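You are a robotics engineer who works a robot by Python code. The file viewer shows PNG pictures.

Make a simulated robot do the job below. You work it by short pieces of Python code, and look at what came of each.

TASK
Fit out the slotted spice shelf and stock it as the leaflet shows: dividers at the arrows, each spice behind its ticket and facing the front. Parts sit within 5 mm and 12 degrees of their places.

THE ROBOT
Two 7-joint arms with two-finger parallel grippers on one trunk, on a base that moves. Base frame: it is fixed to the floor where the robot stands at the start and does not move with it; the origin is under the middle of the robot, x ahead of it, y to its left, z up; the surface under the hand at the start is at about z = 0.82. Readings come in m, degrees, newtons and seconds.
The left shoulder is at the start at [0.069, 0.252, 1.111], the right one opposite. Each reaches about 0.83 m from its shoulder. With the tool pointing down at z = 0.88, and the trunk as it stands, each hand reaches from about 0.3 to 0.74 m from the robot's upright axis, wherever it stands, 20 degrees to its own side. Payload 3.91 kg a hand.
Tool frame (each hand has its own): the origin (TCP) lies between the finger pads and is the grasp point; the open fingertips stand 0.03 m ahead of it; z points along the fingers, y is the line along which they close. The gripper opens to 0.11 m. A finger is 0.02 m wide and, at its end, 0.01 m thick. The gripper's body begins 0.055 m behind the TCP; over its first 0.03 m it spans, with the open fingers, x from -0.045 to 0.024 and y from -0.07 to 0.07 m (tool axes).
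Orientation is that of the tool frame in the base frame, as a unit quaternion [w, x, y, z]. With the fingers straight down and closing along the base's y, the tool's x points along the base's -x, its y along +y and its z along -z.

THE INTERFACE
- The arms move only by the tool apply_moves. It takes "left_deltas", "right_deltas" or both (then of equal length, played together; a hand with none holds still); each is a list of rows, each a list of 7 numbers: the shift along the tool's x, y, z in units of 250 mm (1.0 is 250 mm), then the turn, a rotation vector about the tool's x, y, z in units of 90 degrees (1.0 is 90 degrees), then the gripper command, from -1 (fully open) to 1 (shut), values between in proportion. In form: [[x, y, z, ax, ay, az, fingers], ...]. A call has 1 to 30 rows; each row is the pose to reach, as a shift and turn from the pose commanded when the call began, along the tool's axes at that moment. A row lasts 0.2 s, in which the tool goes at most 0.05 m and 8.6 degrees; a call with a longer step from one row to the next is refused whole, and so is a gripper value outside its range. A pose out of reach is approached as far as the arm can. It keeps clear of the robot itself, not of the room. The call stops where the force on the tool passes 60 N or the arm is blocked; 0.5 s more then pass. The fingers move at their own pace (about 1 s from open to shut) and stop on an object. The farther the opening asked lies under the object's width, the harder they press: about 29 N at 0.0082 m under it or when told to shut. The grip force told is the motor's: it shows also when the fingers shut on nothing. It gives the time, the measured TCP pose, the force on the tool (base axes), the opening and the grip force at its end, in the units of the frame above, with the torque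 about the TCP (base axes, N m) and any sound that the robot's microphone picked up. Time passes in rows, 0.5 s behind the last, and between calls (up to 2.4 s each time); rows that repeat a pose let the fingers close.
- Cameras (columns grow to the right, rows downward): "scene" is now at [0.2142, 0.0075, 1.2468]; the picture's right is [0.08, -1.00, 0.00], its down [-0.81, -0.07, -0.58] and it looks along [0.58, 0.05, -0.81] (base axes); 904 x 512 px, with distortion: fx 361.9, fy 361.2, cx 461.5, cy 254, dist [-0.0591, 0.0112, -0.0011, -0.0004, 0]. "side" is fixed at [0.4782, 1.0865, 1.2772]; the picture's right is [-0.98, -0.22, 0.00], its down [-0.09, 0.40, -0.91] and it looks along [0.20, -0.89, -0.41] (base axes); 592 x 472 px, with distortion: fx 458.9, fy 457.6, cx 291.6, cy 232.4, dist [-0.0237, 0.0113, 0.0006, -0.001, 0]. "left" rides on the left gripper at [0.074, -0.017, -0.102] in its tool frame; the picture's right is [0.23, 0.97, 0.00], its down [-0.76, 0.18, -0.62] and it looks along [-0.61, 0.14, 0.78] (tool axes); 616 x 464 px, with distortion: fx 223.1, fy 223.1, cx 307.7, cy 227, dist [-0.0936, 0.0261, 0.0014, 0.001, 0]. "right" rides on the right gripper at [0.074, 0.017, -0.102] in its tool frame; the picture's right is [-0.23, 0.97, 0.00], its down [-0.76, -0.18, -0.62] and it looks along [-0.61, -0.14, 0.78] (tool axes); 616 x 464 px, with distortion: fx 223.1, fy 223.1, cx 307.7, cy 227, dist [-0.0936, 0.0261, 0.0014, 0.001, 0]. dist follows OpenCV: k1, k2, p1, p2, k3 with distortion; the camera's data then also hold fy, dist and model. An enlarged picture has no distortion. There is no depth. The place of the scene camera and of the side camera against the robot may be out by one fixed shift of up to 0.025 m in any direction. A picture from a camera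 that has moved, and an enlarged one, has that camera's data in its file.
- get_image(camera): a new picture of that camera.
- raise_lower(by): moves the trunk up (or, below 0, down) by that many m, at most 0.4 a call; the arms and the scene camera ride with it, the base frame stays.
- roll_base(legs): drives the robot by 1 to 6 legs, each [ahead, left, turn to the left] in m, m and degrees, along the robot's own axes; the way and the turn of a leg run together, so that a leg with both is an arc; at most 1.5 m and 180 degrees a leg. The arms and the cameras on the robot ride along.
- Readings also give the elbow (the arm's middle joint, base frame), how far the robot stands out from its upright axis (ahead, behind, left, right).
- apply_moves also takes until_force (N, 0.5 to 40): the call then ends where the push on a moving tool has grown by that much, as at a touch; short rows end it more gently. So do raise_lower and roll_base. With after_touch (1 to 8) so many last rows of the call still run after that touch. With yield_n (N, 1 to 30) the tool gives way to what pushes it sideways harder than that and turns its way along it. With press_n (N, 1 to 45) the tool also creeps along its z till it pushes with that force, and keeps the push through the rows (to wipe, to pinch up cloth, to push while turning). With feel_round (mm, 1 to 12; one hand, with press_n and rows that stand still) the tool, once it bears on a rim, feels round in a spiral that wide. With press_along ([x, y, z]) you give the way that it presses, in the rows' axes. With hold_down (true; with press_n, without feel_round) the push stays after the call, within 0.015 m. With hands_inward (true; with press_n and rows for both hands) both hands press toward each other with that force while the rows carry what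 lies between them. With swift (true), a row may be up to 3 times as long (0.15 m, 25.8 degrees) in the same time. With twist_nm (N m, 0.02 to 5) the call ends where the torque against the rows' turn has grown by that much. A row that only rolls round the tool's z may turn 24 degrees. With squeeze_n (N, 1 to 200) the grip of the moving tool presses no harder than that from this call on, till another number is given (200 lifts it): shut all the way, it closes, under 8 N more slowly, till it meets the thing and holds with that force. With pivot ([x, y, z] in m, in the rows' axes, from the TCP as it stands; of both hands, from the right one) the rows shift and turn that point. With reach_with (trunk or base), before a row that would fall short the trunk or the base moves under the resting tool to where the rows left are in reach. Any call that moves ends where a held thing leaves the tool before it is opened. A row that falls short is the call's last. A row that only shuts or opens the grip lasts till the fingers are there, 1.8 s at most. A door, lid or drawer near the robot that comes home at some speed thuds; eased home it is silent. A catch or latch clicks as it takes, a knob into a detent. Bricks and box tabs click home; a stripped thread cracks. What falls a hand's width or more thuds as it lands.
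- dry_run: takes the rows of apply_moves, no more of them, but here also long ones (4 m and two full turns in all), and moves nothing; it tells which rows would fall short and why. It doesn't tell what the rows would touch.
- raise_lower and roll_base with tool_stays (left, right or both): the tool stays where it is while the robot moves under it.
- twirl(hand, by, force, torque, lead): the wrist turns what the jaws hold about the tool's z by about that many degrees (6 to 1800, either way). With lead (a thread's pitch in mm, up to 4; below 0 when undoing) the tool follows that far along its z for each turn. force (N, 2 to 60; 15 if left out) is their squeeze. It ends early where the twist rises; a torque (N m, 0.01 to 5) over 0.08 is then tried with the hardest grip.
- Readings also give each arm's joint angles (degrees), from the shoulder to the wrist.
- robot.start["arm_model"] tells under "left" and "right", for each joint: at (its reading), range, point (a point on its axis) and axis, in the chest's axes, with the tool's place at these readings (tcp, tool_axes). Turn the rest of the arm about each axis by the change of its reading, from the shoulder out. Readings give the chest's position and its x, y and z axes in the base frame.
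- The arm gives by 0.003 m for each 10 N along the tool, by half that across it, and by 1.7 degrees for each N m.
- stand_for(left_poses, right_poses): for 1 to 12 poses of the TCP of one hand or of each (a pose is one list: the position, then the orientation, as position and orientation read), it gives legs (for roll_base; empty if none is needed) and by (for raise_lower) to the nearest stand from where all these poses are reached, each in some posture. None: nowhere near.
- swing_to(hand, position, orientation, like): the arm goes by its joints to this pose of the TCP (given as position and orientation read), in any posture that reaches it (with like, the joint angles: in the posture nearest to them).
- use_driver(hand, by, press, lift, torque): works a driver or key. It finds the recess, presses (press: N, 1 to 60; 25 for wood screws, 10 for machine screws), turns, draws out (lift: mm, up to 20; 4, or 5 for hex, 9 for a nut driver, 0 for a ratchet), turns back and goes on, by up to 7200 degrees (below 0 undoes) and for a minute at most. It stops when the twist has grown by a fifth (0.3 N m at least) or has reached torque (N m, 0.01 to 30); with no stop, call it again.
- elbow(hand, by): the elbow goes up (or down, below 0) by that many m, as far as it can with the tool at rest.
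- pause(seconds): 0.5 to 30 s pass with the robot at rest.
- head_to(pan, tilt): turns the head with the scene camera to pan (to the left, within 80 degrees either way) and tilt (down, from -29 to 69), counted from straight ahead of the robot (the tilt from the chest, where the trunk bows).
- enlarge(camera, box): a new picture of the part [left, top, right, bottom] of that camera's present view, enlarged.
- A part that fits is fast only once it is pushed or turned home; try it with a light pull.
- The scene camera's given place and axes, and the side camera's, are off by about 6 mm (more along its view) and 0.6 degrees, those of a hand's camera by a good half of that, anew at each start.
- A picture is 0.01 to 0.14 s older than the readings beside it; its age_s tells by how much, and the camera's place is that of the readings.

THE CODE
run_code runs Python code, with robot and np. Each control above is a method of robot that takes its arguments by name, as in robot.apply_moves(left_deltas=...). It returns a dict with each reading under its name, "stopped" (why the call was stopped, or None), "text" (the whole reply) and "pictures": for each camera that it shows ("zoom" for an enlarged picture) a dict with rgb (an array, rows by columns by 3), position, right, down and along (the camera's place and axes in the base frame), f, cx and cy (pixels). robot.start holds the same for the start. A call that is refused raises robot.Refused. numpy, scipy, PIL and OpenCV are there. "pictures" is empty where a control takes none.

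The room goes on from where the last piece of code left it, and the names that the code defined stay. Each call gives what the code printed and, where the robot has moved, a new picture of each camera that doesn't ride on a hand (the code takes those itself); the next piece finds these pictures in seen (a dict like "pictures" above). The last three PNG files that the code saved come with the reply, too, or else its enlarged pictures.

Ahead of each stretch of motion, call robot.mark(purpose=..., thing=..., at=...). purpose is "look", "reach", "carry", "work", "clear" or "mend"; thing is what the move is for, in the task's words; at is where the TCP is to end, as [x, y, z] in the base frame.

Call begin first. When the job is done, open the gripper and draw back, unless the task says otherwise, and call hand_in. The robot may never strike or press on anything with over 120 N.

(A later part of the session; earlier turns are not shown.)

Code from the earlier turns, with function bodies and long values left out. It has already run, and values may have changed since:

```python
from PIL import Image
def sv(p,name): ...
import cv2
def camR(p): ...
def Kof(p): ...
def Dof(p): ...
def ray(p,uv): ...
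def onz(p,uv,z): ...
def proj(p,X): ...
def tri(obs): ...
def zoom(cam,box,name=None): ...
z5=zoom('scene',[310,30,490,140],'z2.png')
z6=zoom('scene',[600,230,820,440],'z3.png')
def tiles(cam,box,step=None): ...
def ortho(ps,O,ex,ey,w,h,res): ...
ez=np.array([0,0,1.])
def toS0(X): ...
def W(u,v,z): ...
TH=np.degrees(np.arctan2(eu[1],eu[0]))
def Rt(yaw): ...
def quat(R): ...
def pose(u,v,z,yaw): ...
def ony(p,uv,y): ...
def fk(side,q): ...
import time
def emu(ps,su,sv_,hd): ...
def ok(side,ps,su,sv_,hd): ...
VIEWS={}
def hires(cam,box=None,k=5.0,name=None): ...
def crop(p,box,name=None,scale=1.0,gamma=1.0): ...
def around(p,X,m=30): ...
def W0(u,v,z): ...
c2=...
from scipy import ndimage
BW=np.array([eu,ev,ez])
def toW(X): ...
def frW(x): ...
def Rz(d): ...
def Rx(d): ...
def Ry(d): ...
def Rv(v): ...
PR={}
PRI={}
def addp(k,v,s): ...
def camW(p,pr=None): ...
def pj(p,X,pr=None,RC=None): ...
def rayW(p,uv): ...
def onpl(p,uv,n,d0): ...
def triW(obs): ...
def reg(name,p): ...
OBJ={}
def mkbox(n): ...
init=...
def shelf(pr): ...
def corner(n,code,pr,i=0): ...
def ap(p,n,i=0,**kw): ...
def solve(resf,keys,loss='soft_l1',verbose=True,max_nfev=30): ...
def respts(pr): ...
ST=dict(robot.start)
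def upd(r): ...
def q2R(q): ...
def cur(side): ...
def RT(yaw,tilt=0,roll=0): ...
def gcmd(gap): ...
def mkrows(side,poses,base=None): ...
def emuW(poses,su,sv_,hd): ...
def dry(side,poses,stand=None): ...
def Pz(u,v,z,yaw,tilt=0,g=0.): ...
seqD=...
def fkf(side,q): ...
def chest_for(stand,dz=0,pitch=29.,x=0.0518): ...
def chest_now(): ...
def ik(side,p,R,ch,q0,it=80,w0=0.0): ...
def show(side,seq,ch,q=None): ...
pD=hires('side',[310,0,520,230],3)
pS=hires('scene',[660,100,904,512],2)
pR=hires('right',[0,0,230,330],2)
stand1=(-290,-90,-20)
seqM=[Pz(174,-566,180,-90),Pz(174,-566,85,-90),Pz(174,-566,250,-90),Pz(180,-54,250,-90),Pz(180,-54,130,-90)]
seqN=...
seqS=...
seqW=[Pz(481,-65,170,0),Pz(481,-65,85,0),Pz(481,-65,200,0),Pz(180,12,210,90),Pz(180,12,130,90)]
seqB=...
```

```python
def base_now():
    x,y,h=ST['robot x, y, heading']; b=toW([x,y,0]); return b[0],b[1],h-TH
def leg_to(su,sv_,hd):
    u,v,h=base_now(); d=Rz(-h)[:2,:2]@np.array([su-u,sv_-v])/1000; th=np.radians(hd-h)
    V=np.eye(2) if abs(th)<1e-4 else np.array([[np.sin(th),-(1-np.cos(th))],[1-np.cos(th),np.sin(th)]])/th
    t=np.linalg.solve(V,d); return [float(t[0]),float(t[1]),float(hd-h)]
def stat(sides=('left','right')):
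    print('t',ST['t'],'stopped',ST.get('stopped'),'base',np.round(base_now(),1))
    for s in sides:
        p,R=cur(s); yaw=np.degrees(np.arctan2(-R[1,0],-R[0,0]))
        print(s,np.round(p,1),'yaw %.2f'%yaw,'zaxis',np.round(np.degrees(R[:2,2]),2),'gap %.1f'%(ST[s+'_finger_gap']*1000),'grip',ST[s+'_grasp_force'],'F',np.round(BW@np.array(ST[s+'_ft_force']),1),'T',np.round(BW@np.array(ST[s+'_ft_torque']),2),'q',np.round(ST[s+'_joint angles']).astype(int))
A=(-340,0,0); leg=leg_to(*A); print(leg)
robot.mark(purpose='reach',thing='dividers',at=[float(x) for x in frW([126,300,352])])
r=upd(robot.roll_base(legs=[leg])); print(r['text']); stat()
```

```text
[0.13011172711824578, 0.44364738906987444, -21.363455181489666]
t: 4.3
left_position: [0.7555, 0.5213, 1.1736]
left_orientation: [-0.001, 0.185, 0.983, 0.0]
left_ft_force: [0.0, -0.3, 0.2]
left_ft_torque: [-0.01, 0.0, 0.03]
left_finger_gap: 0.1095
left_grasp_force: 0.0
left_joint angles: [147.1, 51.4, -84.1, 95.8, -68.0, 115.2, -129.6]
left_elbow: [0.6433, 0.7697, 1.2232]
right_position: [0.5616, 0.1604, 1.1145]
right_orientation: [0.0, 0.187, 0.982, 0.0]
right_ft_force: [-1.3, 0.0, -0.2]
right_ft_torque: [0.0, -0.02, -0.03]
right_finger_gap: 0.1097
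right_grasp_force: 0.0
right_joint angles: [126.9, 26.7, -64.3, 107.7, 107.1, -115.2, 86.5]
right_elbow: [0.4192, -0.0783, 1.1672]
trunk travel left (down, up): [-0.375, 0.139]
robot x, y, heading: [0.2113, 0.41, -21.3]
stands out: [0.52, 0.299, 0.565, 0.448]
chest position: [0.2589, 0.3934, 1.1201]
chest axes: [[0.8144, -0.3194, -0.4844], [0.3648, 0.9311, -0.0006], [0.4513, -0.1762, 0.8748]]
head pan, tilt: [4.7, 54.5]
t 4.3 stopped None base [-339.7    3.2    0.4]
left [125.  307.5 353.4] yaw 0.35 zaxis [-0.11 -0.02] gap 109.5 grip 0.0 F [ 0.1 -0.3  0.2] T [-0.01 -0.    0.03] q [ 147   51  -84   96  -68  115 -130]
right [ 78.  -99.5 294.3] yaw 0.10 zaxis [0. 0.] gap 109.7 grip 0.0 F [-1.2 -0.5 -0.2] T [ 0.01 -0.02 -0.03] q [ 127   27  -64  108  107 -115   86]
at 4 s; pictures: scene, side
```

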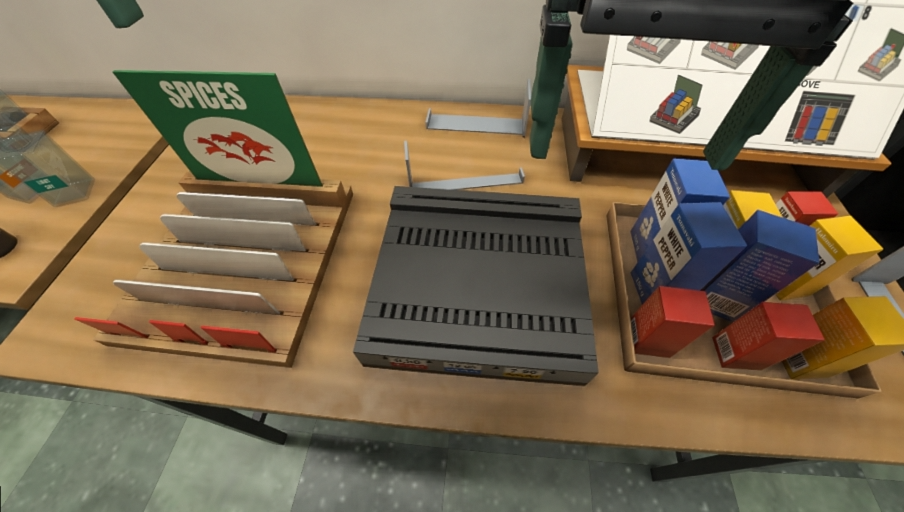

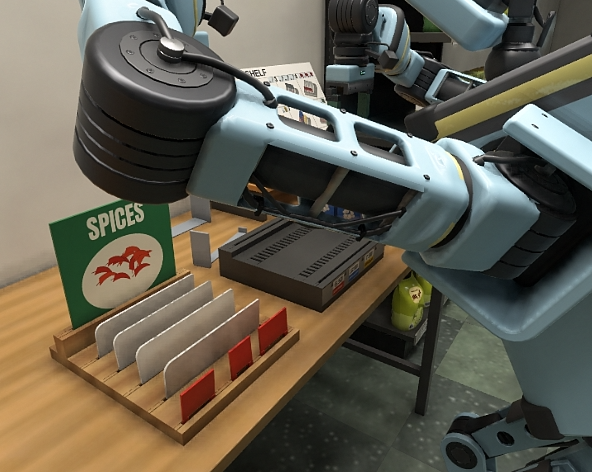

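```python
def snap(cam,name,box=None,k=5.0):
    p=hires(cam,box,k); p['tools']={s:cur(s)+(ST[s+'_finger_gap']*1000,) for s in ('left','right')}; reg(name,p); return p
for n in ('S0','D0','L0','R0'): VIEWS[n]['tools']={s:(toW(robot.start[s+'_position']),BW@q2R(robot.start[s+'_orientation']),109.5) for s in ('left','right')}
t=time.time()
snap('scene','S1',[50,50,904,410],5); snap('left','L1',[0,40,480,300],4); snap('right','R1v',[100,20,616,300],4); print(time.time()-t)
def cub_edges(R,c,h):
    out=[]
    for ax in range(3):
        a,b=[i for i in range(3) if i!=ax]
        for sa in (-1,1):
            for sb in (-1,1):
                p=np.zeros(3);p[a]=sa*h[a];p[b]=sb*h[b];q=p.copy();p[ax]=-h[ax];q[ax]=h[ax]
                out.append((c+R@p,c+R@q))
    return out
def overlay(p,names,fn,box=None,scale=1.0,extra=(),gamma=0.8):
    q=crop(p,box if box is not None else [0,0,p['rgb'].shape[1],p['rgb'].shape[0]],scale=scale,gamma=gamma); im=np.ascontiguousarray(q['rgb'].copy())
    segs=[e for n in names for cb in OBJ[n](PR) for e in cub_edges(*cb)]+list(extra)
    for a,b in segs:
        uv=pj(q,[a,b])
        if np.abs(uv).max()<1e5: cv2.line(im,tuple((uv[0]*16).astype(int).tolist()),tuple((uv[1]*16).astype(int).tolist()),(0,255,0),1,cv2.LINE_AA,4)
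    Image.fromarray(im).save(fn); return q
def arW(p,X,m=30):
    uv=pj(p,X); return [uv[:,0].min()-m,uv[:,1].min()-m,uv[:,0].max()+m,uv[:,1].max()+m]
overlay(VIEWS['S1'],list(OBJ),'a1.png',scale=0.4); overlay(VIEWS['L1'],list(OBJ),'a2.png',scale=0.7); overlay(VIEWS['R1v'],list(OBJ),'a3.png',scale=0.7);
```

```text
40.51681303977966
at 4 s; pictures: a1.png, a2.png, a3.png
```

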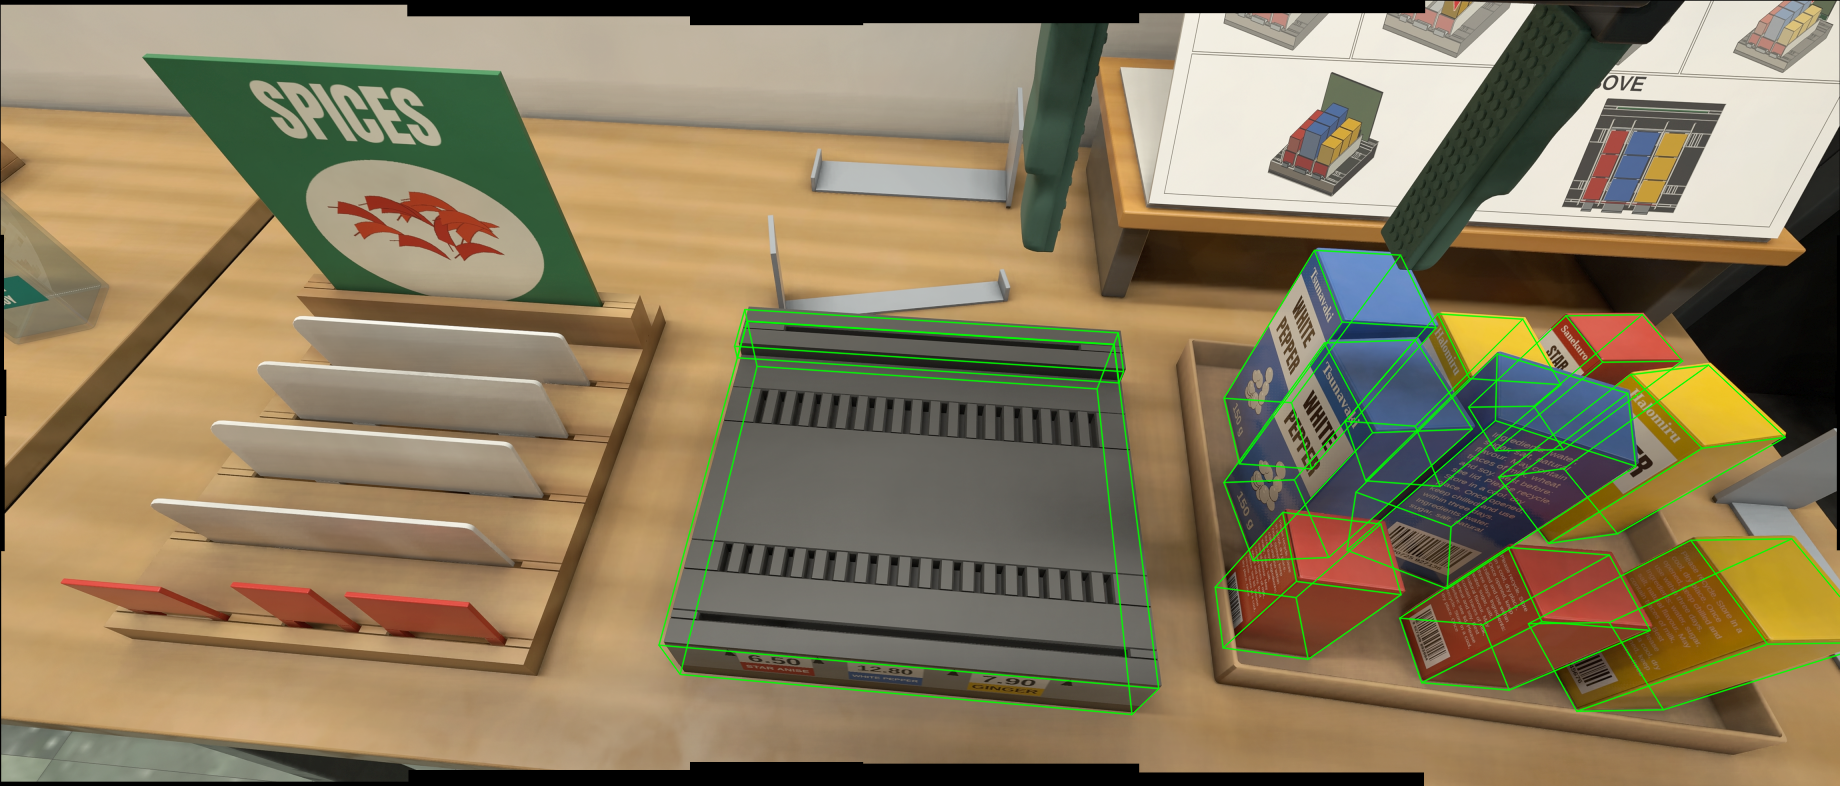

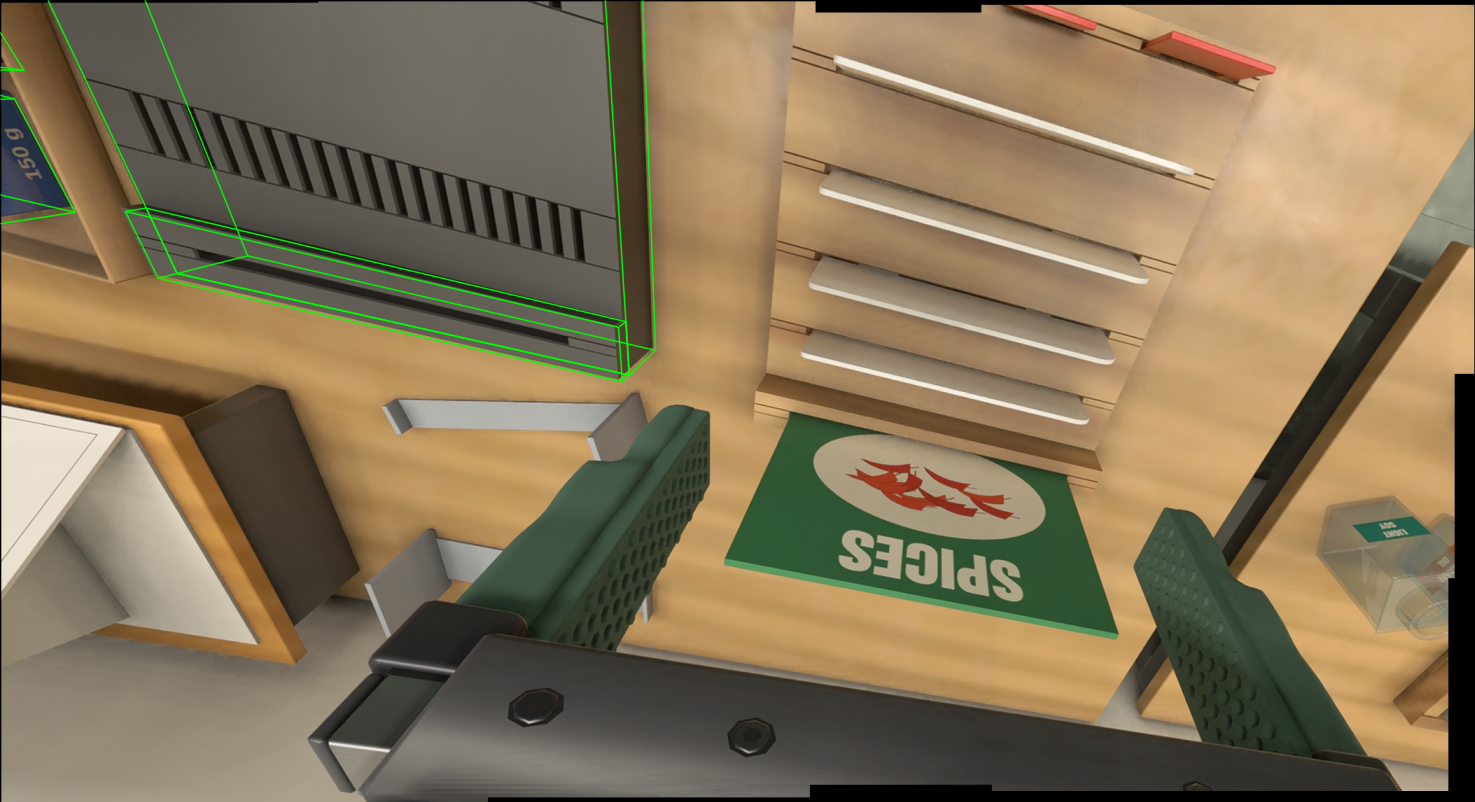

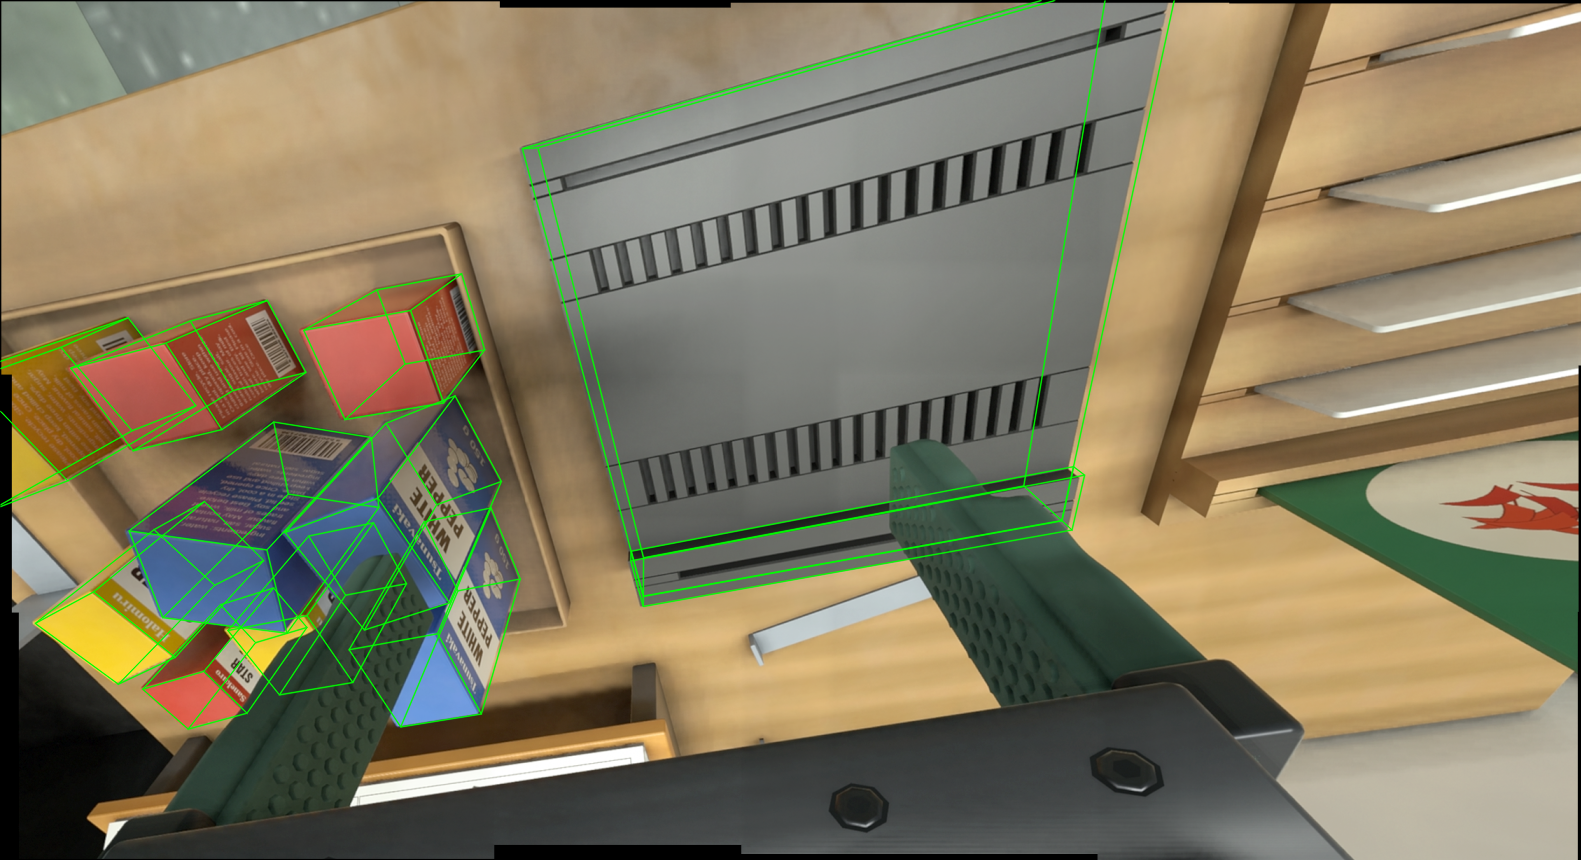

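```python
addp('slots',[12,2.9,42,61,147,176,12.7,18.3,217,223],3)  # pitch, half rim, row1, row2, front slot, sign slot
SEG={}
def shelfT(pr):
    u,v,y=pr['shelf']; return Rz(y),np.array([u,v,pr['z0'][0]])
def shelfsegs(pr):
    R,o=shelfT(pr); p,hw,a1,a2,a3,a4,a5,a6,a7,a8=pr['slots']; h=pr['dS'][2];hr=pr['dS'][4]; S=[]
    # each: start,end, direction from light deck into the slot
    for i in range(19):
        b=(9-i)*p
        for s in (-1,1):
            S.append([[a1+2,b+s*hw,h],[a2-2,b+s*hw,h],[0,-s,0]]);S.append([[a3+2,b+s*hw,h],[a4-2,b+s*hw,h],[0,-s,0]])
    for a,s in ((a1,1),(a2,-1),(a3,1),(a4,-1),(a5,1),(a6,-1)): S.append([[a,-110,h],[a,110,h],[s,0,0]])
    for a,s in ((a7,1),(a8,-1)): S.append([[a,-95,hr],[a,95,hr],[s,0,0]])
    S=np.array(S,float)@R.T; S[:,:2]+=o; return S
SEG['shelf']=shelfsegs
_E=[]
for ax in range(3):
    a,b=[i for i in range(3) if i!=ax]
    for sa in (-1,1):
        for sb in (-1,1):
            p=np.zeros(3);p[a]=sa;p[b]=sb;q=p.copy();p[ax]=-1;q[ax]=1; n1=np.zeros(3);n1[a]=sa;n2=np.zeros(3);n2[b]=sb; _E.append([p,q,n1,n2])
_E=np.array(_E)
def allsegs(n,pr):
    out=[]
    for R,c,h in OBJ[n](pr): out.append(c+(_E[:,:2]*h)@R.T)
    if n in SEG: out.append(SEG[n](pr)[:,:2])
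    return np.concatenate(out)
def gripcubs(p,R,gap):
    L=[([0,s*(gap/2+8),-12],[13,10,45]) for s in (-1,1)]+[([-10,0,-130],[38,75,77]),([70,0,-120],[30,35,12])]
    return [(R,p+R@np.array(c,float),np.array(h,float)) for c,h in L]
def hit(C,X,cubs,eps=0.6):
    occ=np.zeros(len(X),bool)
    for R,c,h in cubs:
        o=(C-c)@R; d=(X-C)@R; hh=np.maximum(h-eps,0.2)
        if np.all(np.abs(o)<hh): continue
        with np.errstate(divide='ignore',invalid='ignore'):
            t1=(-hh-o)/d;t2=(hh-o)/d
        tn=np.nanmax(np.minimum(t1,t2),1);tf=np.nanmin(np.maximum(t1,t2),1)
        occ|=(tn<tf)&(tn<1)&(tf>0)
    return occ
SKIP={}
def measure(p,names,win,others=None,thr=2.0,nearest=False,step=6.0):
    if 'blur' not in p: p['blur']=cv2.GaussianBlur(p['rgb'],(0,0),1.2)
    im=p['blur'];RC=camW(p);C=RC[1]
    cubs=[cb for n in (others if others is not None else p.get('objs',list(OBJ))) for cb in OBJ[n](PR)]
    gc=[cb for s,t in p.get('tools',{}).items() for cb in gripcubs(*t)[:3 if s==p['cam'] else 4]]
    M=[]
    for n in names:
        S=allsegs(n,PR); cb=OBJ[n](PR); nc=len(cb)*12; pol=SEG[n](PR)[:,2] if n in SEG else None
        Xs=[];js=[]
        for j,(a,b) in enumerate(S):
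            if j in SKIP.get(n,()): continue
            if j<nc:
                R,c,h=cb[j//12]; vd=C-(a+b)/2; vd/=np.linalg.norm(vd); dots=(_E[j%12,2:]@R.T)@vd
                if dots.max()<0.03: continue
            L=np.linalg.norm(b-a)
            if L<8: continue
            k=int(np.clip(L/step,2,14)); m=min(0.3,max(0.08,2.5/L))
            for t in np.linspace(m,1-m,k): Xs.append(a+t*(b-a));js.append(j)
        if not Xs: continue
        Xs=np.array(Xs);js=np.array(js)
        dep=(Xs-C)@RC[0][:,2]; keep=(dep>30)&~hit(C,Xs,cubs)&~hit(C,Xs,gc,0)
        for X,j,dp in zip(Xs[keep],js[keep],dep[keep]):
            a,b=S[j]; d=(b-a)/np.linalg.norm(b-a); uv=pj(p,[X,X+d],RC=RC); tg=uv[1]-uv[0]
            if np.linalg.norm(tg)<0.25*p['f']/dp: continue
            tg/=np.linalg.norm(tg); nr=np.array([-tg[1],tg[0]]); w=max(2.5,win*p['f']/dp); s=np.arange(-np.ceil(w)-1,np.ceil(w)+1.01,0.5)
            g=(uv[0]+s[:,None,None]*nr+np.arange(-4,5,2)[None,:,None]*tg).astype(np.float32)
            if g.min()<3 or g[...,0].max()>im.shape[1]-4 or g[...,1].max()>im.shape[0]-4: continue
            if 'valid' in p and not p['valid'][g[[0,-1],2,1].astype(int),g[[0,-1],2,0].astype(int)].all(): continue
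            prof=np.stack([ndimage.map_coordinates(im[...,ch],[g[...,1],g[...,0]],order=1,output=np.float32).mean(1) for ch in range(3)],1)
            gr=prof[2:]-prof[:-2]; ss=s[1:-1]
            if j>=nc and np.any(pol[j-nc]):
                sg=np.sign((pj(p,X+pol[j-nc],RC=RC)[0]-uv[0])@nr); mag=np.maximum(-sg*gr.mean(1),0)*1.7
            else: mag=np.linalg.norm(gr,axis=1)
            pk=np.where((mag[1:-1]>mag[:-2])&(mag[1:-1]>=mag[2:])&(mag[1:-1]>max(thr,0.3*mag.max())))[0]+1
            if len(pk)==0: continue
            i=pk[np.argmin(np.abs(ss[pk]))] if nearest else pk[np.argmax(np.sqrt(mag[pk])*np.exp(-0.5*(ss[pk]/w*1.2)**2))]
            off=0.5*(mag[i-1]-mag[i+1])/(mag[i-1]-2*mag[i]+mag[i+1])*0.5
            M.append((n,j,*(uv[0]+(ss[i]+off)*nr),dp))
    return M
MEAS={}
def pack(name,M):
    d={}
    for n in set(m[0] for m in M):
        a=np.array([m[1:] for m in M if m[0]==n]); d[n]=(a[:,0].astype(int),a[:,1:3],a[:,3])
    MEAS.setdefault(name,{}).update(d)
def resedges(views,names=None,raw=False):
    def f(pr):
        Sg={};out=[]
        for vn in views:
            p=VIEWS[vn];R,C=camW(p,pr)
            for n,(j,m,dp) in MEAS.get(vn,{}).items():
                if names is not None and n not in names: continue
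                if n not in Sg: Sg[n]=allsegs(n,pr)
                c=(Sg[n]-C)@R; l=np.cross(c[:,0],c[:,1]); l=(l/np.linalg.norm(l[:,:2],axis=1,keepdims=True))[j]
                r=(l[:,0]*(m[:,0]-p['cx'])+l[:,1]*(m[:,1]-p['cy']))+l[:,2]*p['f']
                out.append(r if raw else r/np.hypot(1.2,0.35*p['f']/dp)/1.5)
        return np.concatenate(out)
    return f
VW=['S0','D0','L0','R0','S1','L1','R1v']; BOX=list(init); 
t=time.time()
for win,near in ((4,False),(1.8,False),(1.0,True)):
    for vn in VW: pack(vn,measure(VIEWS[vn],BOX+['shelf'],win,nearest=near))
    r=solve(resedges(VW),list(PR),loss='cauchy',verbose=2 if near else 0,max_nfev=6)
    print(win,time.time()-t,{vn:(len(x:=resedges([vn],raw=True)(PR)),round(float(np.median(np.abs(x))),2)) for vn in VW})
```

```text
4 7.347212553024292 {'S0': (1110, 0.26), 'D0': (934, 0.27), 'L0': (809, 0.28), 'R0': (712, 0.36), 'S1': (1021, 0.41), 'L1': (316, 0.43), 'R1v': (831, 0.25)}
1.8 13.776423931121826 {'S0': (1104, 0.22), 'D0': (936, 0.22), 'L0': (803, 0.28), 'R0': (708, 0.33), 'S1': (1018, 0.29), 'L1': (314, 0.16), 'R1v': (817, 0.22)}
c_scene [ 3.07  3.    0.53 -0.11  0.42  0.39] +- [1.68 2.03 3.17 0.04 0.06 0.07]
c_side [ 1.23 -2.52  5.99  0.07  0.17  0.42] +- [2.18 2.75 3.31 0.04 0.07 0.04]
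c_left [-0.31 -1.38 -5.89 -0.07 -0.08 -0.04] +- [1.45 1.33 2.45 0.06 0.07 0.07]
c_right [ 3.18  0.32  4.11 -0.08  0.01 -0.11] +- [1.16 1.33 2.35 0.05 0.06 0.07]
shift [  4.51 -10.29   1.13] +- [1.55 1.52 3.6 ]
z0 [2.61] +- [2.02]
v_S0 [ 0.11 -0.02 -0.01 -0.01 -0.   -0.02] +- [0.29 0.29 0.25 0.04 0.04 0.04]
v_D0 [ 0. -0.  0.  0. -0. -0.] +- [0. 0. 0. 0. 0. 0.]
v_L0 [-0.12 -0.16 -0.2   0.01  0.04 -0.03] +- [0.28 0.28 0.28 0.04 0.04 0.04]
v_R0 [ 0.    0.13  0.01 -0.02  0.01 -0.02] +- [0.27 0.28 0.24 0.04 0.04 0.04]
dR [39.13 49.2  94.07] +- [0.1  0.12 0.22]
dY [ 51.19  49.38 109.07] +- [0.13 0.12 0.24]
dB [ 59.03  49.3  138.98] +- [0.13 0.12 0.28]
trayz [4.05] +- [0.24]
R1 [  58.98 -217.93   86.36] +- [1.46 1.08 0.15]
R2 [  48.41 -326.52   89.44] +- [1.47 1.12 0.14]
R3 [ 222.49 -432.74  -85.55] +- [1.26 1.08 0.29]
Y1 [  47.01 -405.23   95.12] +- [1.47 1.16 0.15]
Y2 [ 157.8  -433.3   -77.37] +- [1.32 1.11 0.15]
Y3 [ 192.38 -336.93  -90.92] +- [1.29 1.03 0.21]
B1 [ 132.34 -242.92  -83.23] +- [1.36 1.04 0.15]
B2 [ 204.09 -253.61  -90.62] +- [1.27 1.   0.19]
B3 [ 123.91 -320.37  157.82] +- [1.36 1.06 0.15]
shelf [ 0.48 -5.16 -0.62] +- [1.61 1.16 0.08]
dS [259.57 239.74  49.74 204.8   61.58] +- [0.48 0.46 0.2  0.39 0.24]
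v_S1 [-0.1   0.04 -0.    0.01  0.    0.01] +- [0.29 0.29 0.25 0.04 0.04 0.04]
v_L1 [ 0.13  0.09  0.2  -0.02 -0.03  0.03] +- [0.28 0.28 0.28 0.04 0.04 0.04]
v_R1v [-0.02 -0.06 -0.01  0.01 -0.02  0.03] +- [0.28 0.27 0.24 0.04 0.04 0.04]
slots [ 11.98   2.89  42.3   61.75 147.07 176.6   13.2   19.   218.49 223.04] +- [0.02 0.03 0.13 0.16 0.29 0.35 0.11 0.11 0.43 0.44]
1.0 20.11523723602295 {'S0': (1097, 0.21), 'D0': (930, 0.2), 'L0': (802, 0.28), 'R0': (709, 0.32), 'S1': (1016, 0.29), 'L1': (314, 0.18), 'R1v': (818, 0.26)}
at 4 s; pictures: none, as the robot has not moved
```

```python
S1s=crop(VIEWS['S1'],[0,0,9999,9999],scale=0.4); L1s=crop(VIEWS['L1'],[0,0,9999,9999],scale=0.7); R1s=crop(VIEWS['R1v'],[0,0,9999,9999],scale=0.7)
T={}
for k,o in {
'Sa_l':[(S1s,(62,582)),(c2,(773,1228)),(L1s,(1275,70))],'Sa_r':[(S1s,(160,589)),(c2,(954,1085)),(L1s,(1172,34))],
'Sb_l':[(S1s,(232,586)),(c2,(1039,990))],'Sb_r':[(S1s,(309,591)),(c2,(1153,901))],
'Sc_l':[(S1s,(346,595)),(c2,(1202,857))],'Sc_r':[(S1s,(469,603)),(c2,(1352,742))],
'sign_l':[(S1s,(145,56)),(c2,(48,280)),(L1s,(1117,636))],'sign_r':[(S1s,(501,73)),(c2,(691,68)),(L1s,(726,562))],
'sign_lb':[(S1s,(336,289)),(c2,(186,868))],'sign_rb':[(S1s,(602,305)),(c2,(751,565))],
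'rackFL':[(S1s,(105,627)),(c2,(783,1447))],'rackFR':[(S1s,(524,664)),(c2,(1429,866))],'rackFRb':[(S1s,(537,675)),(c2,(1428,920))],
'D1lb':[(S1s,(210,537)),(c2,(701,1249))],'D1rb':[(S1s,(516,566)),(c2,(1207,850))],'D2lb':[(S1s,(259,474)),(c2,(567,1166))],'D4lb':[(S1s,(330,365)),(c2,(327,1023))],
'N1':[(S1s,(773,225)),(c2,(929,335)),(L1s,(590,437))],'N2':[(S1s,(771,217)),(c2,(827,320)),(L1s,(598,461))],'Nlip1':[(S1s,(1006,281)),(c2,(1139,305)),(L1s,(385,406))],'Nlip2':[(S1s,(1003,270)),(c2,(1092,300)),(L1s,(400,432))],
'W1':[(c2,(931,114)),(L1s,(368,583)),(z5,(723,146))],'W2':[(c2,(824,91)),(S1s,(1020,89)),(z5,(790,81))],'Wlip1':[(S1s,(813,180)),(z5,(402,187))],'Wlip2':[(S1s,(819,150)),(z5,(452,145))],
'M1':[(z6,(434,47)),(VIEWS['R0'],(341,769))],'M2':[(z6,(552,86)),(VIEWS['R0'],(194,749))],'Mlip1':[(z6,(343,427)),(VIEWS['R0'],(311,173))],'Mlip2':[(z6,(422,462)),(VIEWS['R0'],(199,150))],
}.items():
    X,e=triW(o); T[k]=X; print(k,np.round(X,1),np.abs(e).max())
for n,(a,b) in {'D1':((835,60),(1193,172)),'D2':((820,189),(1147,281)),'D3':((809,284),(1114,360)),'D4':((801,353),(1088,421))}.items(): print(n,np.round(onpl(L1s,[a,b],ez,74),1).tolist())
```

```text
Sa_l [  4.1 446.4  68. ] 1.9
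Sa_r [  3.7 391.7  67.8] 0.6
Sb_l [  9.2 355.3  67.6] 2.0
Sb_r [  9.  312.7  67.6] 0.0
Sc_l [  8.7 292.   68.3] 1.9
Sc_r [  8.5 225.5  67.8] 1.3
sign_l [243.6 431.  225. ] 1.7
sign_r [242.5 231.8 224.2] 1.7
sign_lb [244.5 431.2  55. ] 0.2
sign_rb [243.6 231.   54.4] 1.0
rackFL [ -4.4 458.4  21.7] 0.2
rackFR [ -6.9 209.2  22.1] 0.4
rackFRb [ -6.8 209.3   3.1] 0.2
D1lb [ 53.5 429.9  24.3] 4.3
D1rb [ 52.2 236.8  20.7] 0.3
D2lb [102.  428.3  23. ] 1.7
D4lb [195.9 429.   24.7] 2.0
N1 [279.4 109.2  89.4] 18.4
N2 [306.5 116.2  84.5] 27.6
Nlip1 [325.4 -66.5  21.4] 4.1
Nlip2 [348.8 -65.2  16.5] 1.3
W1 [448.7 -74.3  82.2] 1.5
W2 [516.8 -75.2  80.9] 1.3
Wlip1 [460.4 108.7  17.2] 2.4
Wlip2 [508.7 109.4  16.7] 1.4
M1 [ 172.8 -544.5   80.3] 1.1
M2 [ 171.2 -598.8   81.8] 0.1
Mlip1 [ -12.1 -552.1   14.8] 1.4
Mlip2 [ -12.7 -585.8   16.5] 0.2
D1 [[50.1, 239.0, 74.0], [51.5, 425.8, 74.0]]
D2 [[104.2, 238.2, 74.0], [105.7, 425.5, 74.0]]
D3 [[152.4, 237.5, 74.0], [152.4, 425.3, 74.0]]
D4 [[193.2, 236.9, 74.0], [193.8, 424.9, 74.0]]
at 4 s; pictures: none, as the robot has not moved
```

```python
print(triW([(z5,(130,237)),(c2,(929,335))]),triW([(z5,(179,185)),(c2,(827,320))]),triW([(z5,(586,421)),(c2,(1139,305))]),triW([(z5,(602,399)),(c2,(1092,300))]))
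# plates: pose = u,v,ztop,yaw,lean ; local x = normal, y = along, z = up ; origin at the middle of the top face
def plateT(v): return Rz(v[3])@Ry(v[4])@Rx(v[5]),np.array(v[:3])
def mkplate(n,dk):
    def f(pr):
        L,t,h=pr[dk]; R,o=plateT(pr[n]); return [(R,o+R@[0,0,-h/2],np.array([t,L,h])/2)]
    OBJ[n]=f
addp('dD',[190,3,52],[5,1,3])
for n,(u,v) in {'D1':(50.8,333),'D2':(105,333),'D3':(152.4,333),'D4':(193.5,333)}.items():
    addp(n,[u,v,74,-0.5,0,0],[10,10,5,3,6,1]); mkplate(n,'dD')
for n,(u,v,L) in {'Sa':(3.9,419,55),'Sb':(9.1,334,43),'Sc':(8.6,258.7,67)}.items():
    addp('d'+n,[L,3,40],[3,1,3]); addp(n,[u,v,67.8,-0.5,0,0],[10,10,5,3,6,1]); mkplate(n,'d'+n)
addp('dsign',[200,4,205],[5,1,.1]); addp('sign',[243,331.3,224.6,-0.5,0,0],[10,10,5,3,6,1]); mkplate('sign','dsign')
addp('rack',[-5.6,333.8,-0.55,249,19.5,280,228,260,52],[5,5,2,5,3,20,8,8,4])
def rack(pr):
    u,v,y,w,h,d,a,b,hh=pr['rack'];R=Rz(y);o=np.array([u,v,pr['z0'][0]])
    return [(R,o+R@[d/2,0,h/2],np.array([d,w,h])/2),(R,o+R@[(a+b)/2,0,(h+hh)/2],np.array([b-a,w,hh-h])/2)]
OBJ['rack']=rack
# strips: origin under the plate's middle; local +x from lip to plate
addp('dP',[3,79,184,2,3,14],[1,3,5,1,1,3])  # plate t, plate h, plate-to-lip, strip t, lip t, lip h
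def mkstrip(n):
    def f(pr):
        t,h,L,ts,tl,hl=pr['dP'];wp,ws=pr['d'+n+'w'];u,v,z,y=pr[n];R=Rz(y);o=np.array([u,v,z+pr['z0'][0]])
        return [(R,o+R@[0,0,h/2],np.array([t,wp,h])/2),(R,o+R@[-L/2,0,ts/2],np.array([L,ws,ts])/2),(R,o+R@[-L,0,hl/2],np.array([tl,ws,hl])/2)]
    OBJ[n]=f
for n,(u,v,y,wp,ws) in {'PN':(299,113,102,43,23),'PW':(482.7,-74.7,-90.6,67,47),'PM':(172,-571.6,-0.8,55,35)}.items():
    addp(n,[u,v,0,y],[10,10,.01,5]); addp('d'+n+'w',[wp,ws],4); mkstrip(n)
NEW=['D1','D2','D3','D4','Sa','Sb','Sc','sign','rack','PN','PW','PM']
keys=NEW+['dD','dSa','dSb','dSc','dsign','dP','dPNw','dPWw','dPMw']
for win,near in ((3,False),(1.5,False),(1.0,True),(0.8,True)):
    for vn in VW: pack(vn,measure(VIEWS[vn],NEW,win,nearest=near))
    r=solve(resedges(VW,NEW),keys,loss='cauchy',verbose=win<0.9,max_nfev=6)
overlay(VIEWS['D0'],NEW,'a1.png',box=arW(VIEWS['D0'],[[0,460,0],[245,435,230],[500,-80,85],[0,210,0],[280,460,0]])); overlay(VIEWS['S1'],NEW,'a2.png',box=arW(VIEWS['S1'],[[0,460,70],[500,-90,85],[0,210,0]]),scale=0.7);
```

```text
(array([277.5454, 107.7947,  82.3413]), [array([-0. ,  0.7]), array([-0.3, -0.6])]) (array([320.8749, 116.6806,  81.2457]), [array([-0. ,  0.8]), array([-0.4, -0.7])]) (array([326.6286, -69.1205,  19.7514]), [array([-0.6,  3.3]), array([-1.7, -2.6])]) (array([349.0165, -64.7657,  17.1938]), [array([ 0., -0.]), array([0., 0.])])
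D1 [ 50.58 333.8   76.14  -0.6   -2.87   0.04] +- [0.09 0.15 0.18 0.05 0.18 0.15]
D2 [105.58 333.16  76.31  -0.62   2.79  -0.01] +- [0.11 0.14 0.18 0.05 0.21 0.13]
D3 [153.56 332.59  76.19  -0.62   2.91   0.01] +- [0.14 0.13 0.19 0.06 0.29 0.13]
D4 [194.32 332.34  76.14  -0.72  -3.29  -0.08] +- [0.18 0.13 0.21 0.07 0.34 0.14]
Sa [  3.99 419.26  68.42  -0.53  -2.85   0.08] +- [0.09 0.23 0.23 0.16 0.2  0.43]
Sb [  9.34 334.66  68.18  -0.85   2.88  -0.12] +- [0.12 0.29 0.28 0.26 0.31 0.56]
Sc [  8.59 259.41  68.06  -0.67   3.17  -0.1 ] +- [0.16 0.25 0.31 0.19 0.41 0.43]
sign [242.82 331.59 225.05  -0.66  -0.9    0.02] +- [0.19 0.14 0.14 0.06 0.11 0.07]
rack [ -5.71 334.37  -0.64 249.64  19.83 279.21 225.68 263.58  52.68] +- [0.08 0.1  0.03 0.12 0.1  0.59 0.22 0.26 0.17]
PN [299.07 112.95   0.   102.18] +- [0.13 0.08 0.01 0.07]
PW [483.06 -74.16   0.   -90.64] +- [0.17 0.09 0.01 0.1 ]
PM [ 171.17 -571.41   -0.     -0.87] +- [0.09 0.1  0.01 0.06]
dD [191.59   2.81  54.59] +- [0.13 0.06 0.35]
dSa [55.18  2.6  46.77] +- [0.32 0.12 0.46]
dSb [43.63  2.5  40.94] +- [0.46 0.16 0.51]
dSc [66.52  2.76 40.46] +- [0.46 0.16 0.53]
dsign [199.72   3.82 205.  ] +- [0.18 0.17 0.1 ]
dP [  3.96  79.54 183.79   2.49   3.52  15.18] +- [0.1  0.11 0.1  0.11 0.15 0.19]
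dPNw [43.23 22.98] +- [0.3  0.22]
dPWw [67.18 47.1 ] +- [0.38 0.32]
dPMw [55.45 34.42] +- [0.18 0.16]
at 4 s; pictures: a1.png, a2.png
```

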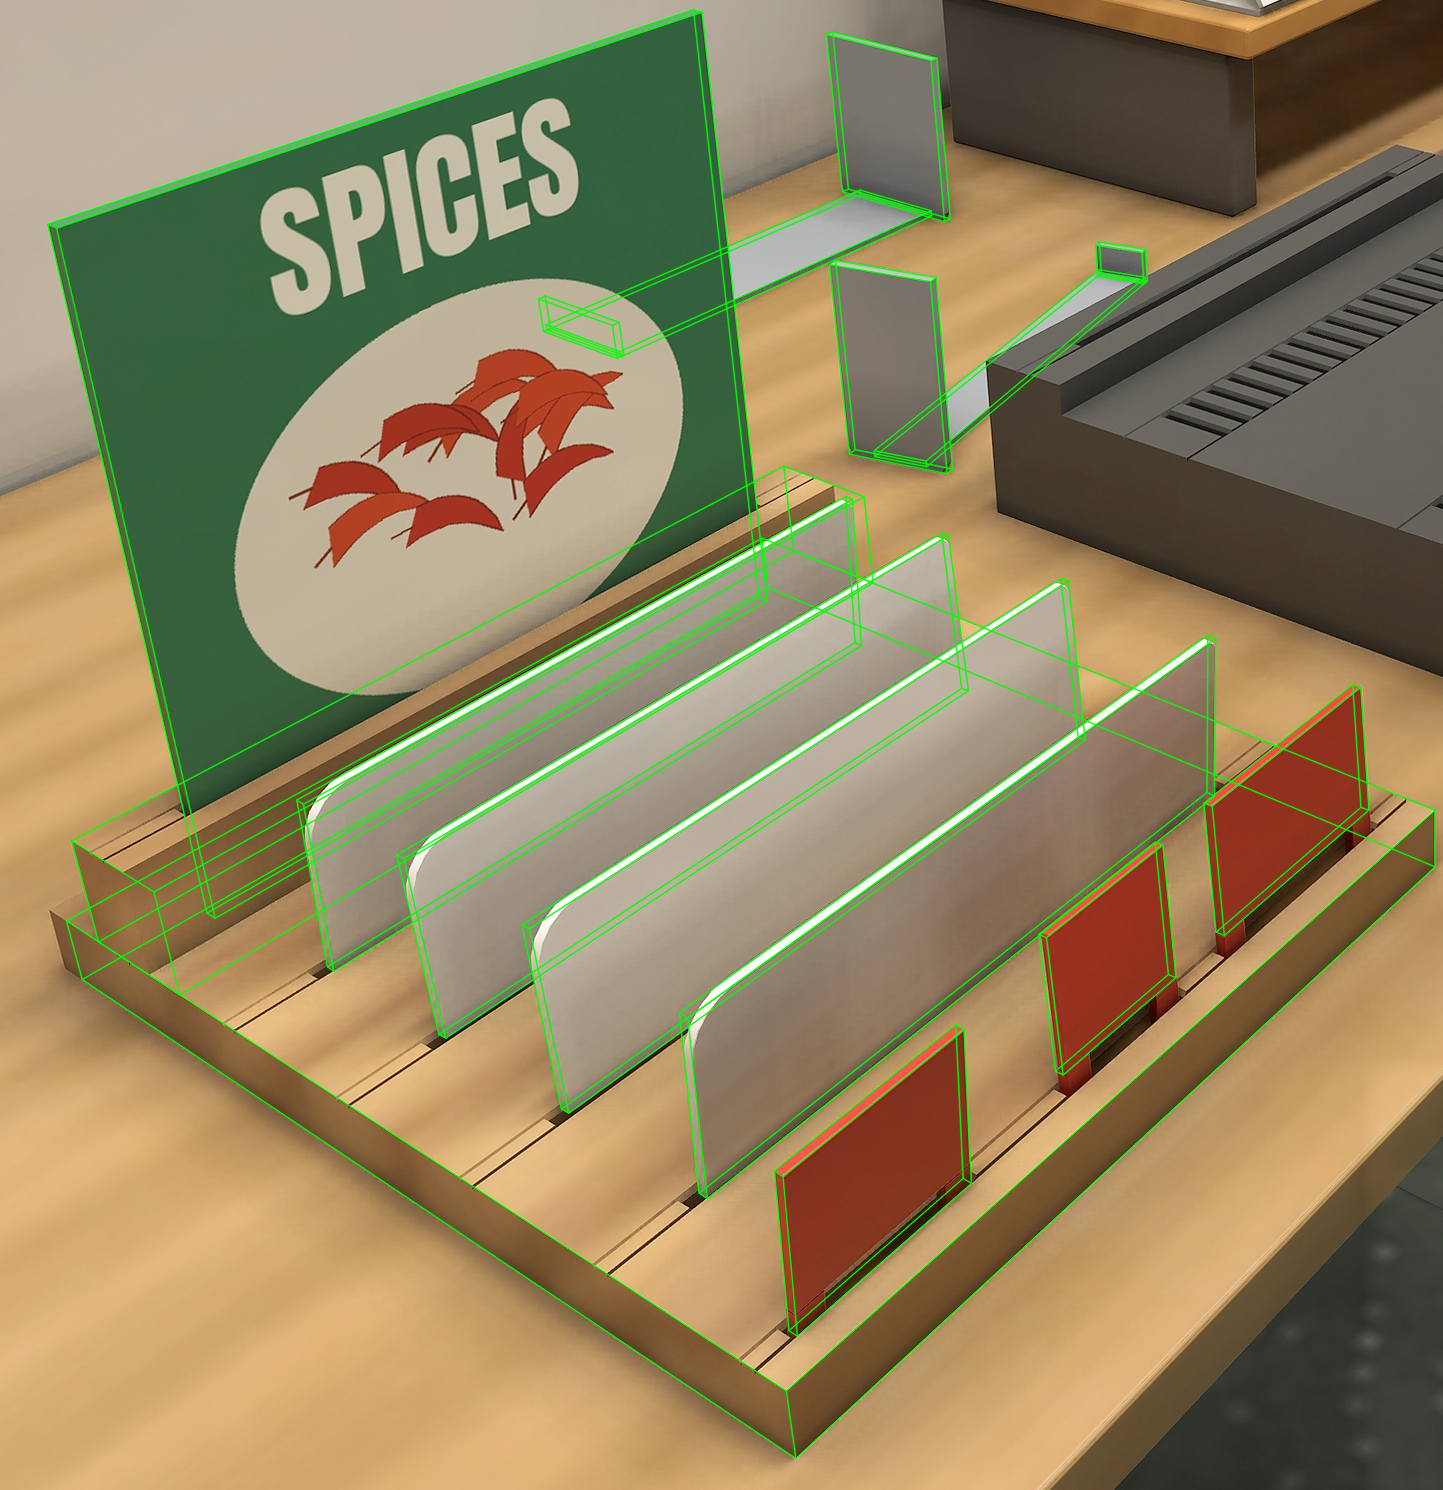

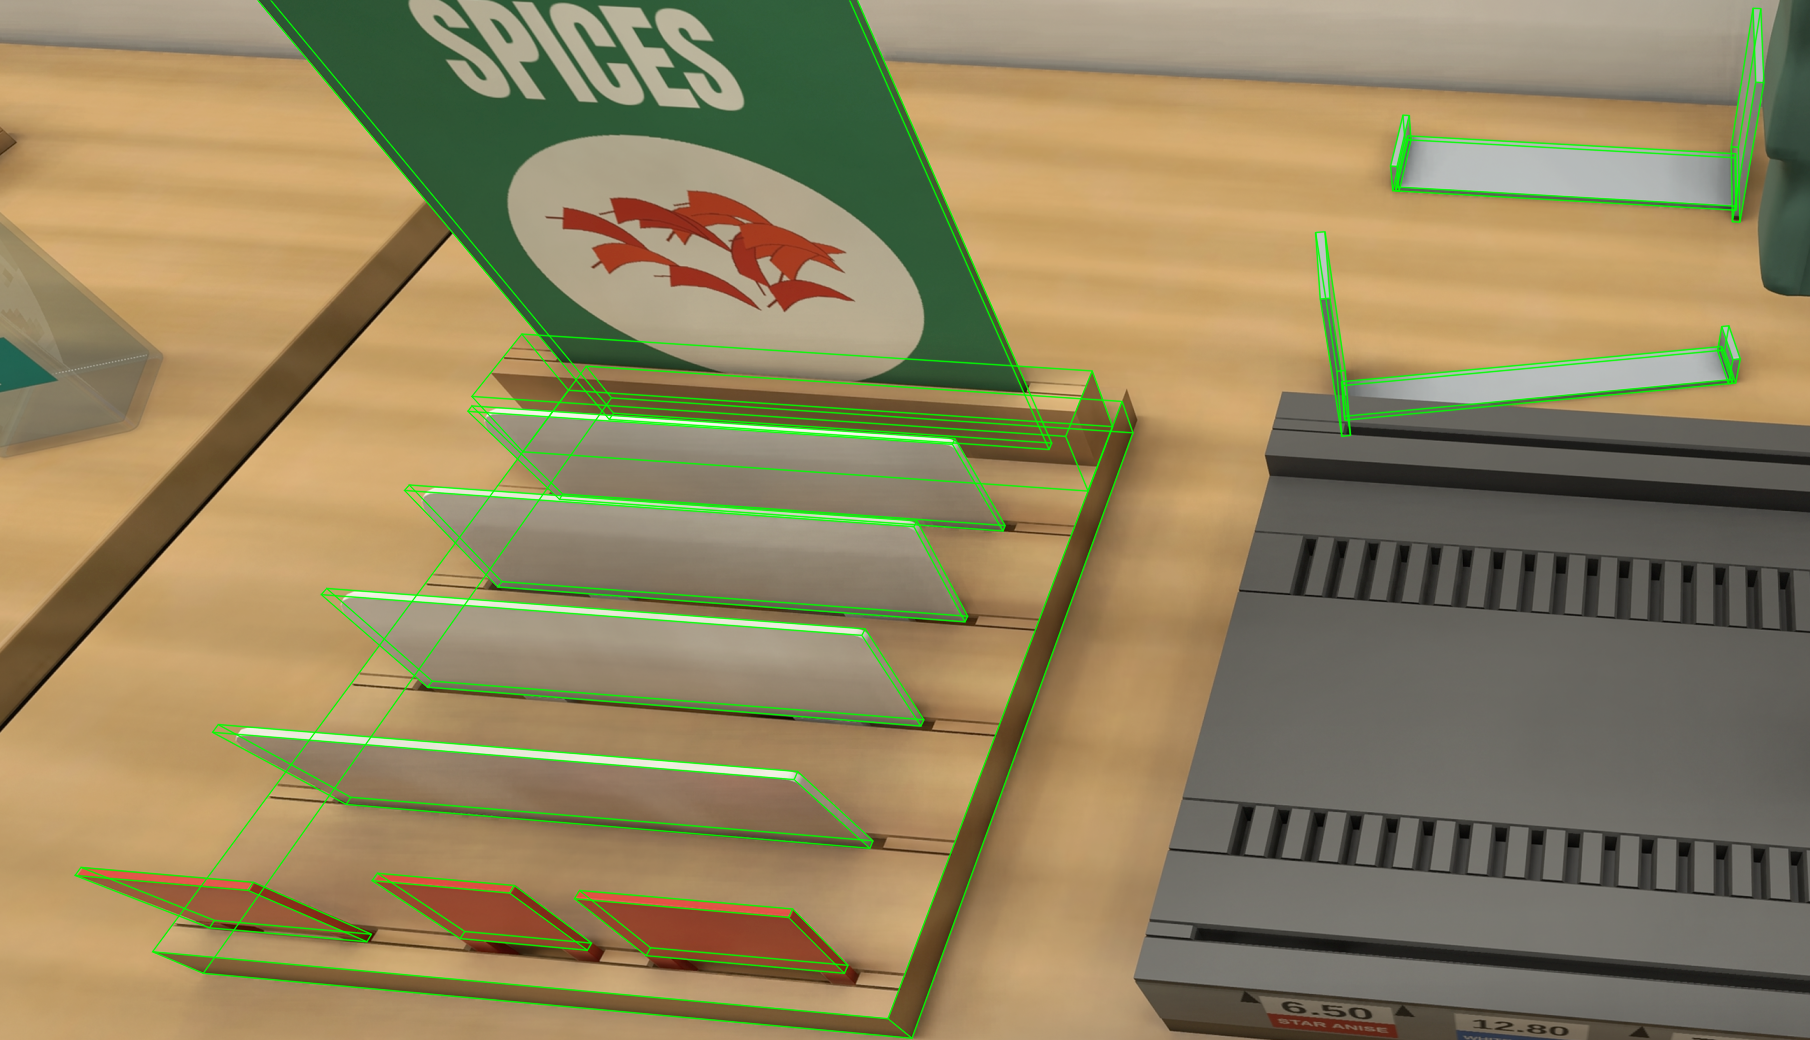

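```python
PR['rack'][5:]=[290,236,262,52.5]; PRI['rack'][0][5:]=PR['rack'][5:]; SKIP['rack']=set(range(12,24))
for vn in VW: MEAS[vn].pop('rack',None)
zf=zoom('scene',[740,80,890,165]); 
Image.fromarray(zf['rgb']).save('a1.png')
```

```text
at 4 s; pictures: a1.png
```

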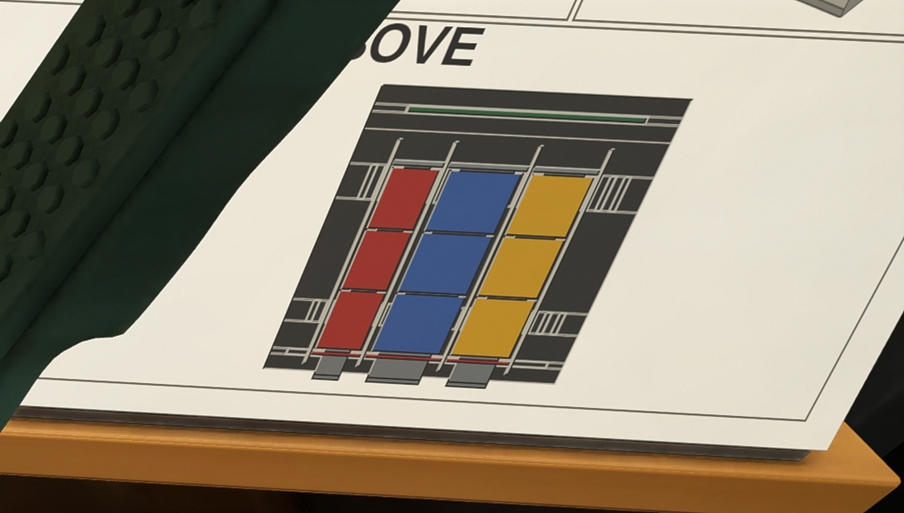

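```python
src=np.float32([[382.5,85],[692.5,99.5],[556,383],[263.5,367]]); s=4
dst=np.float32([[0,0],[260,0],[260,240],[0,240]])*s+40
Hm=cv2.getPerspectiveTransform(src,dst); im=cv2.warpPerspective(zf['rgb'],Hm,(260*s+80,240*s+120),flags=cv2.INTER_CUBIC)
for a in range(-10,241,10): cv2.line(im,(0,40+(240-a)*s),(25,40+(240-a)*s),(255,0,0),1); cv2.putText(im,str(a),(0,38+(240-a)*s),0,0.4,(0,0,255),1)
Image.fromarray(im).save('a1.png')
```

```text
at 4 s; pictures: a1.png
```

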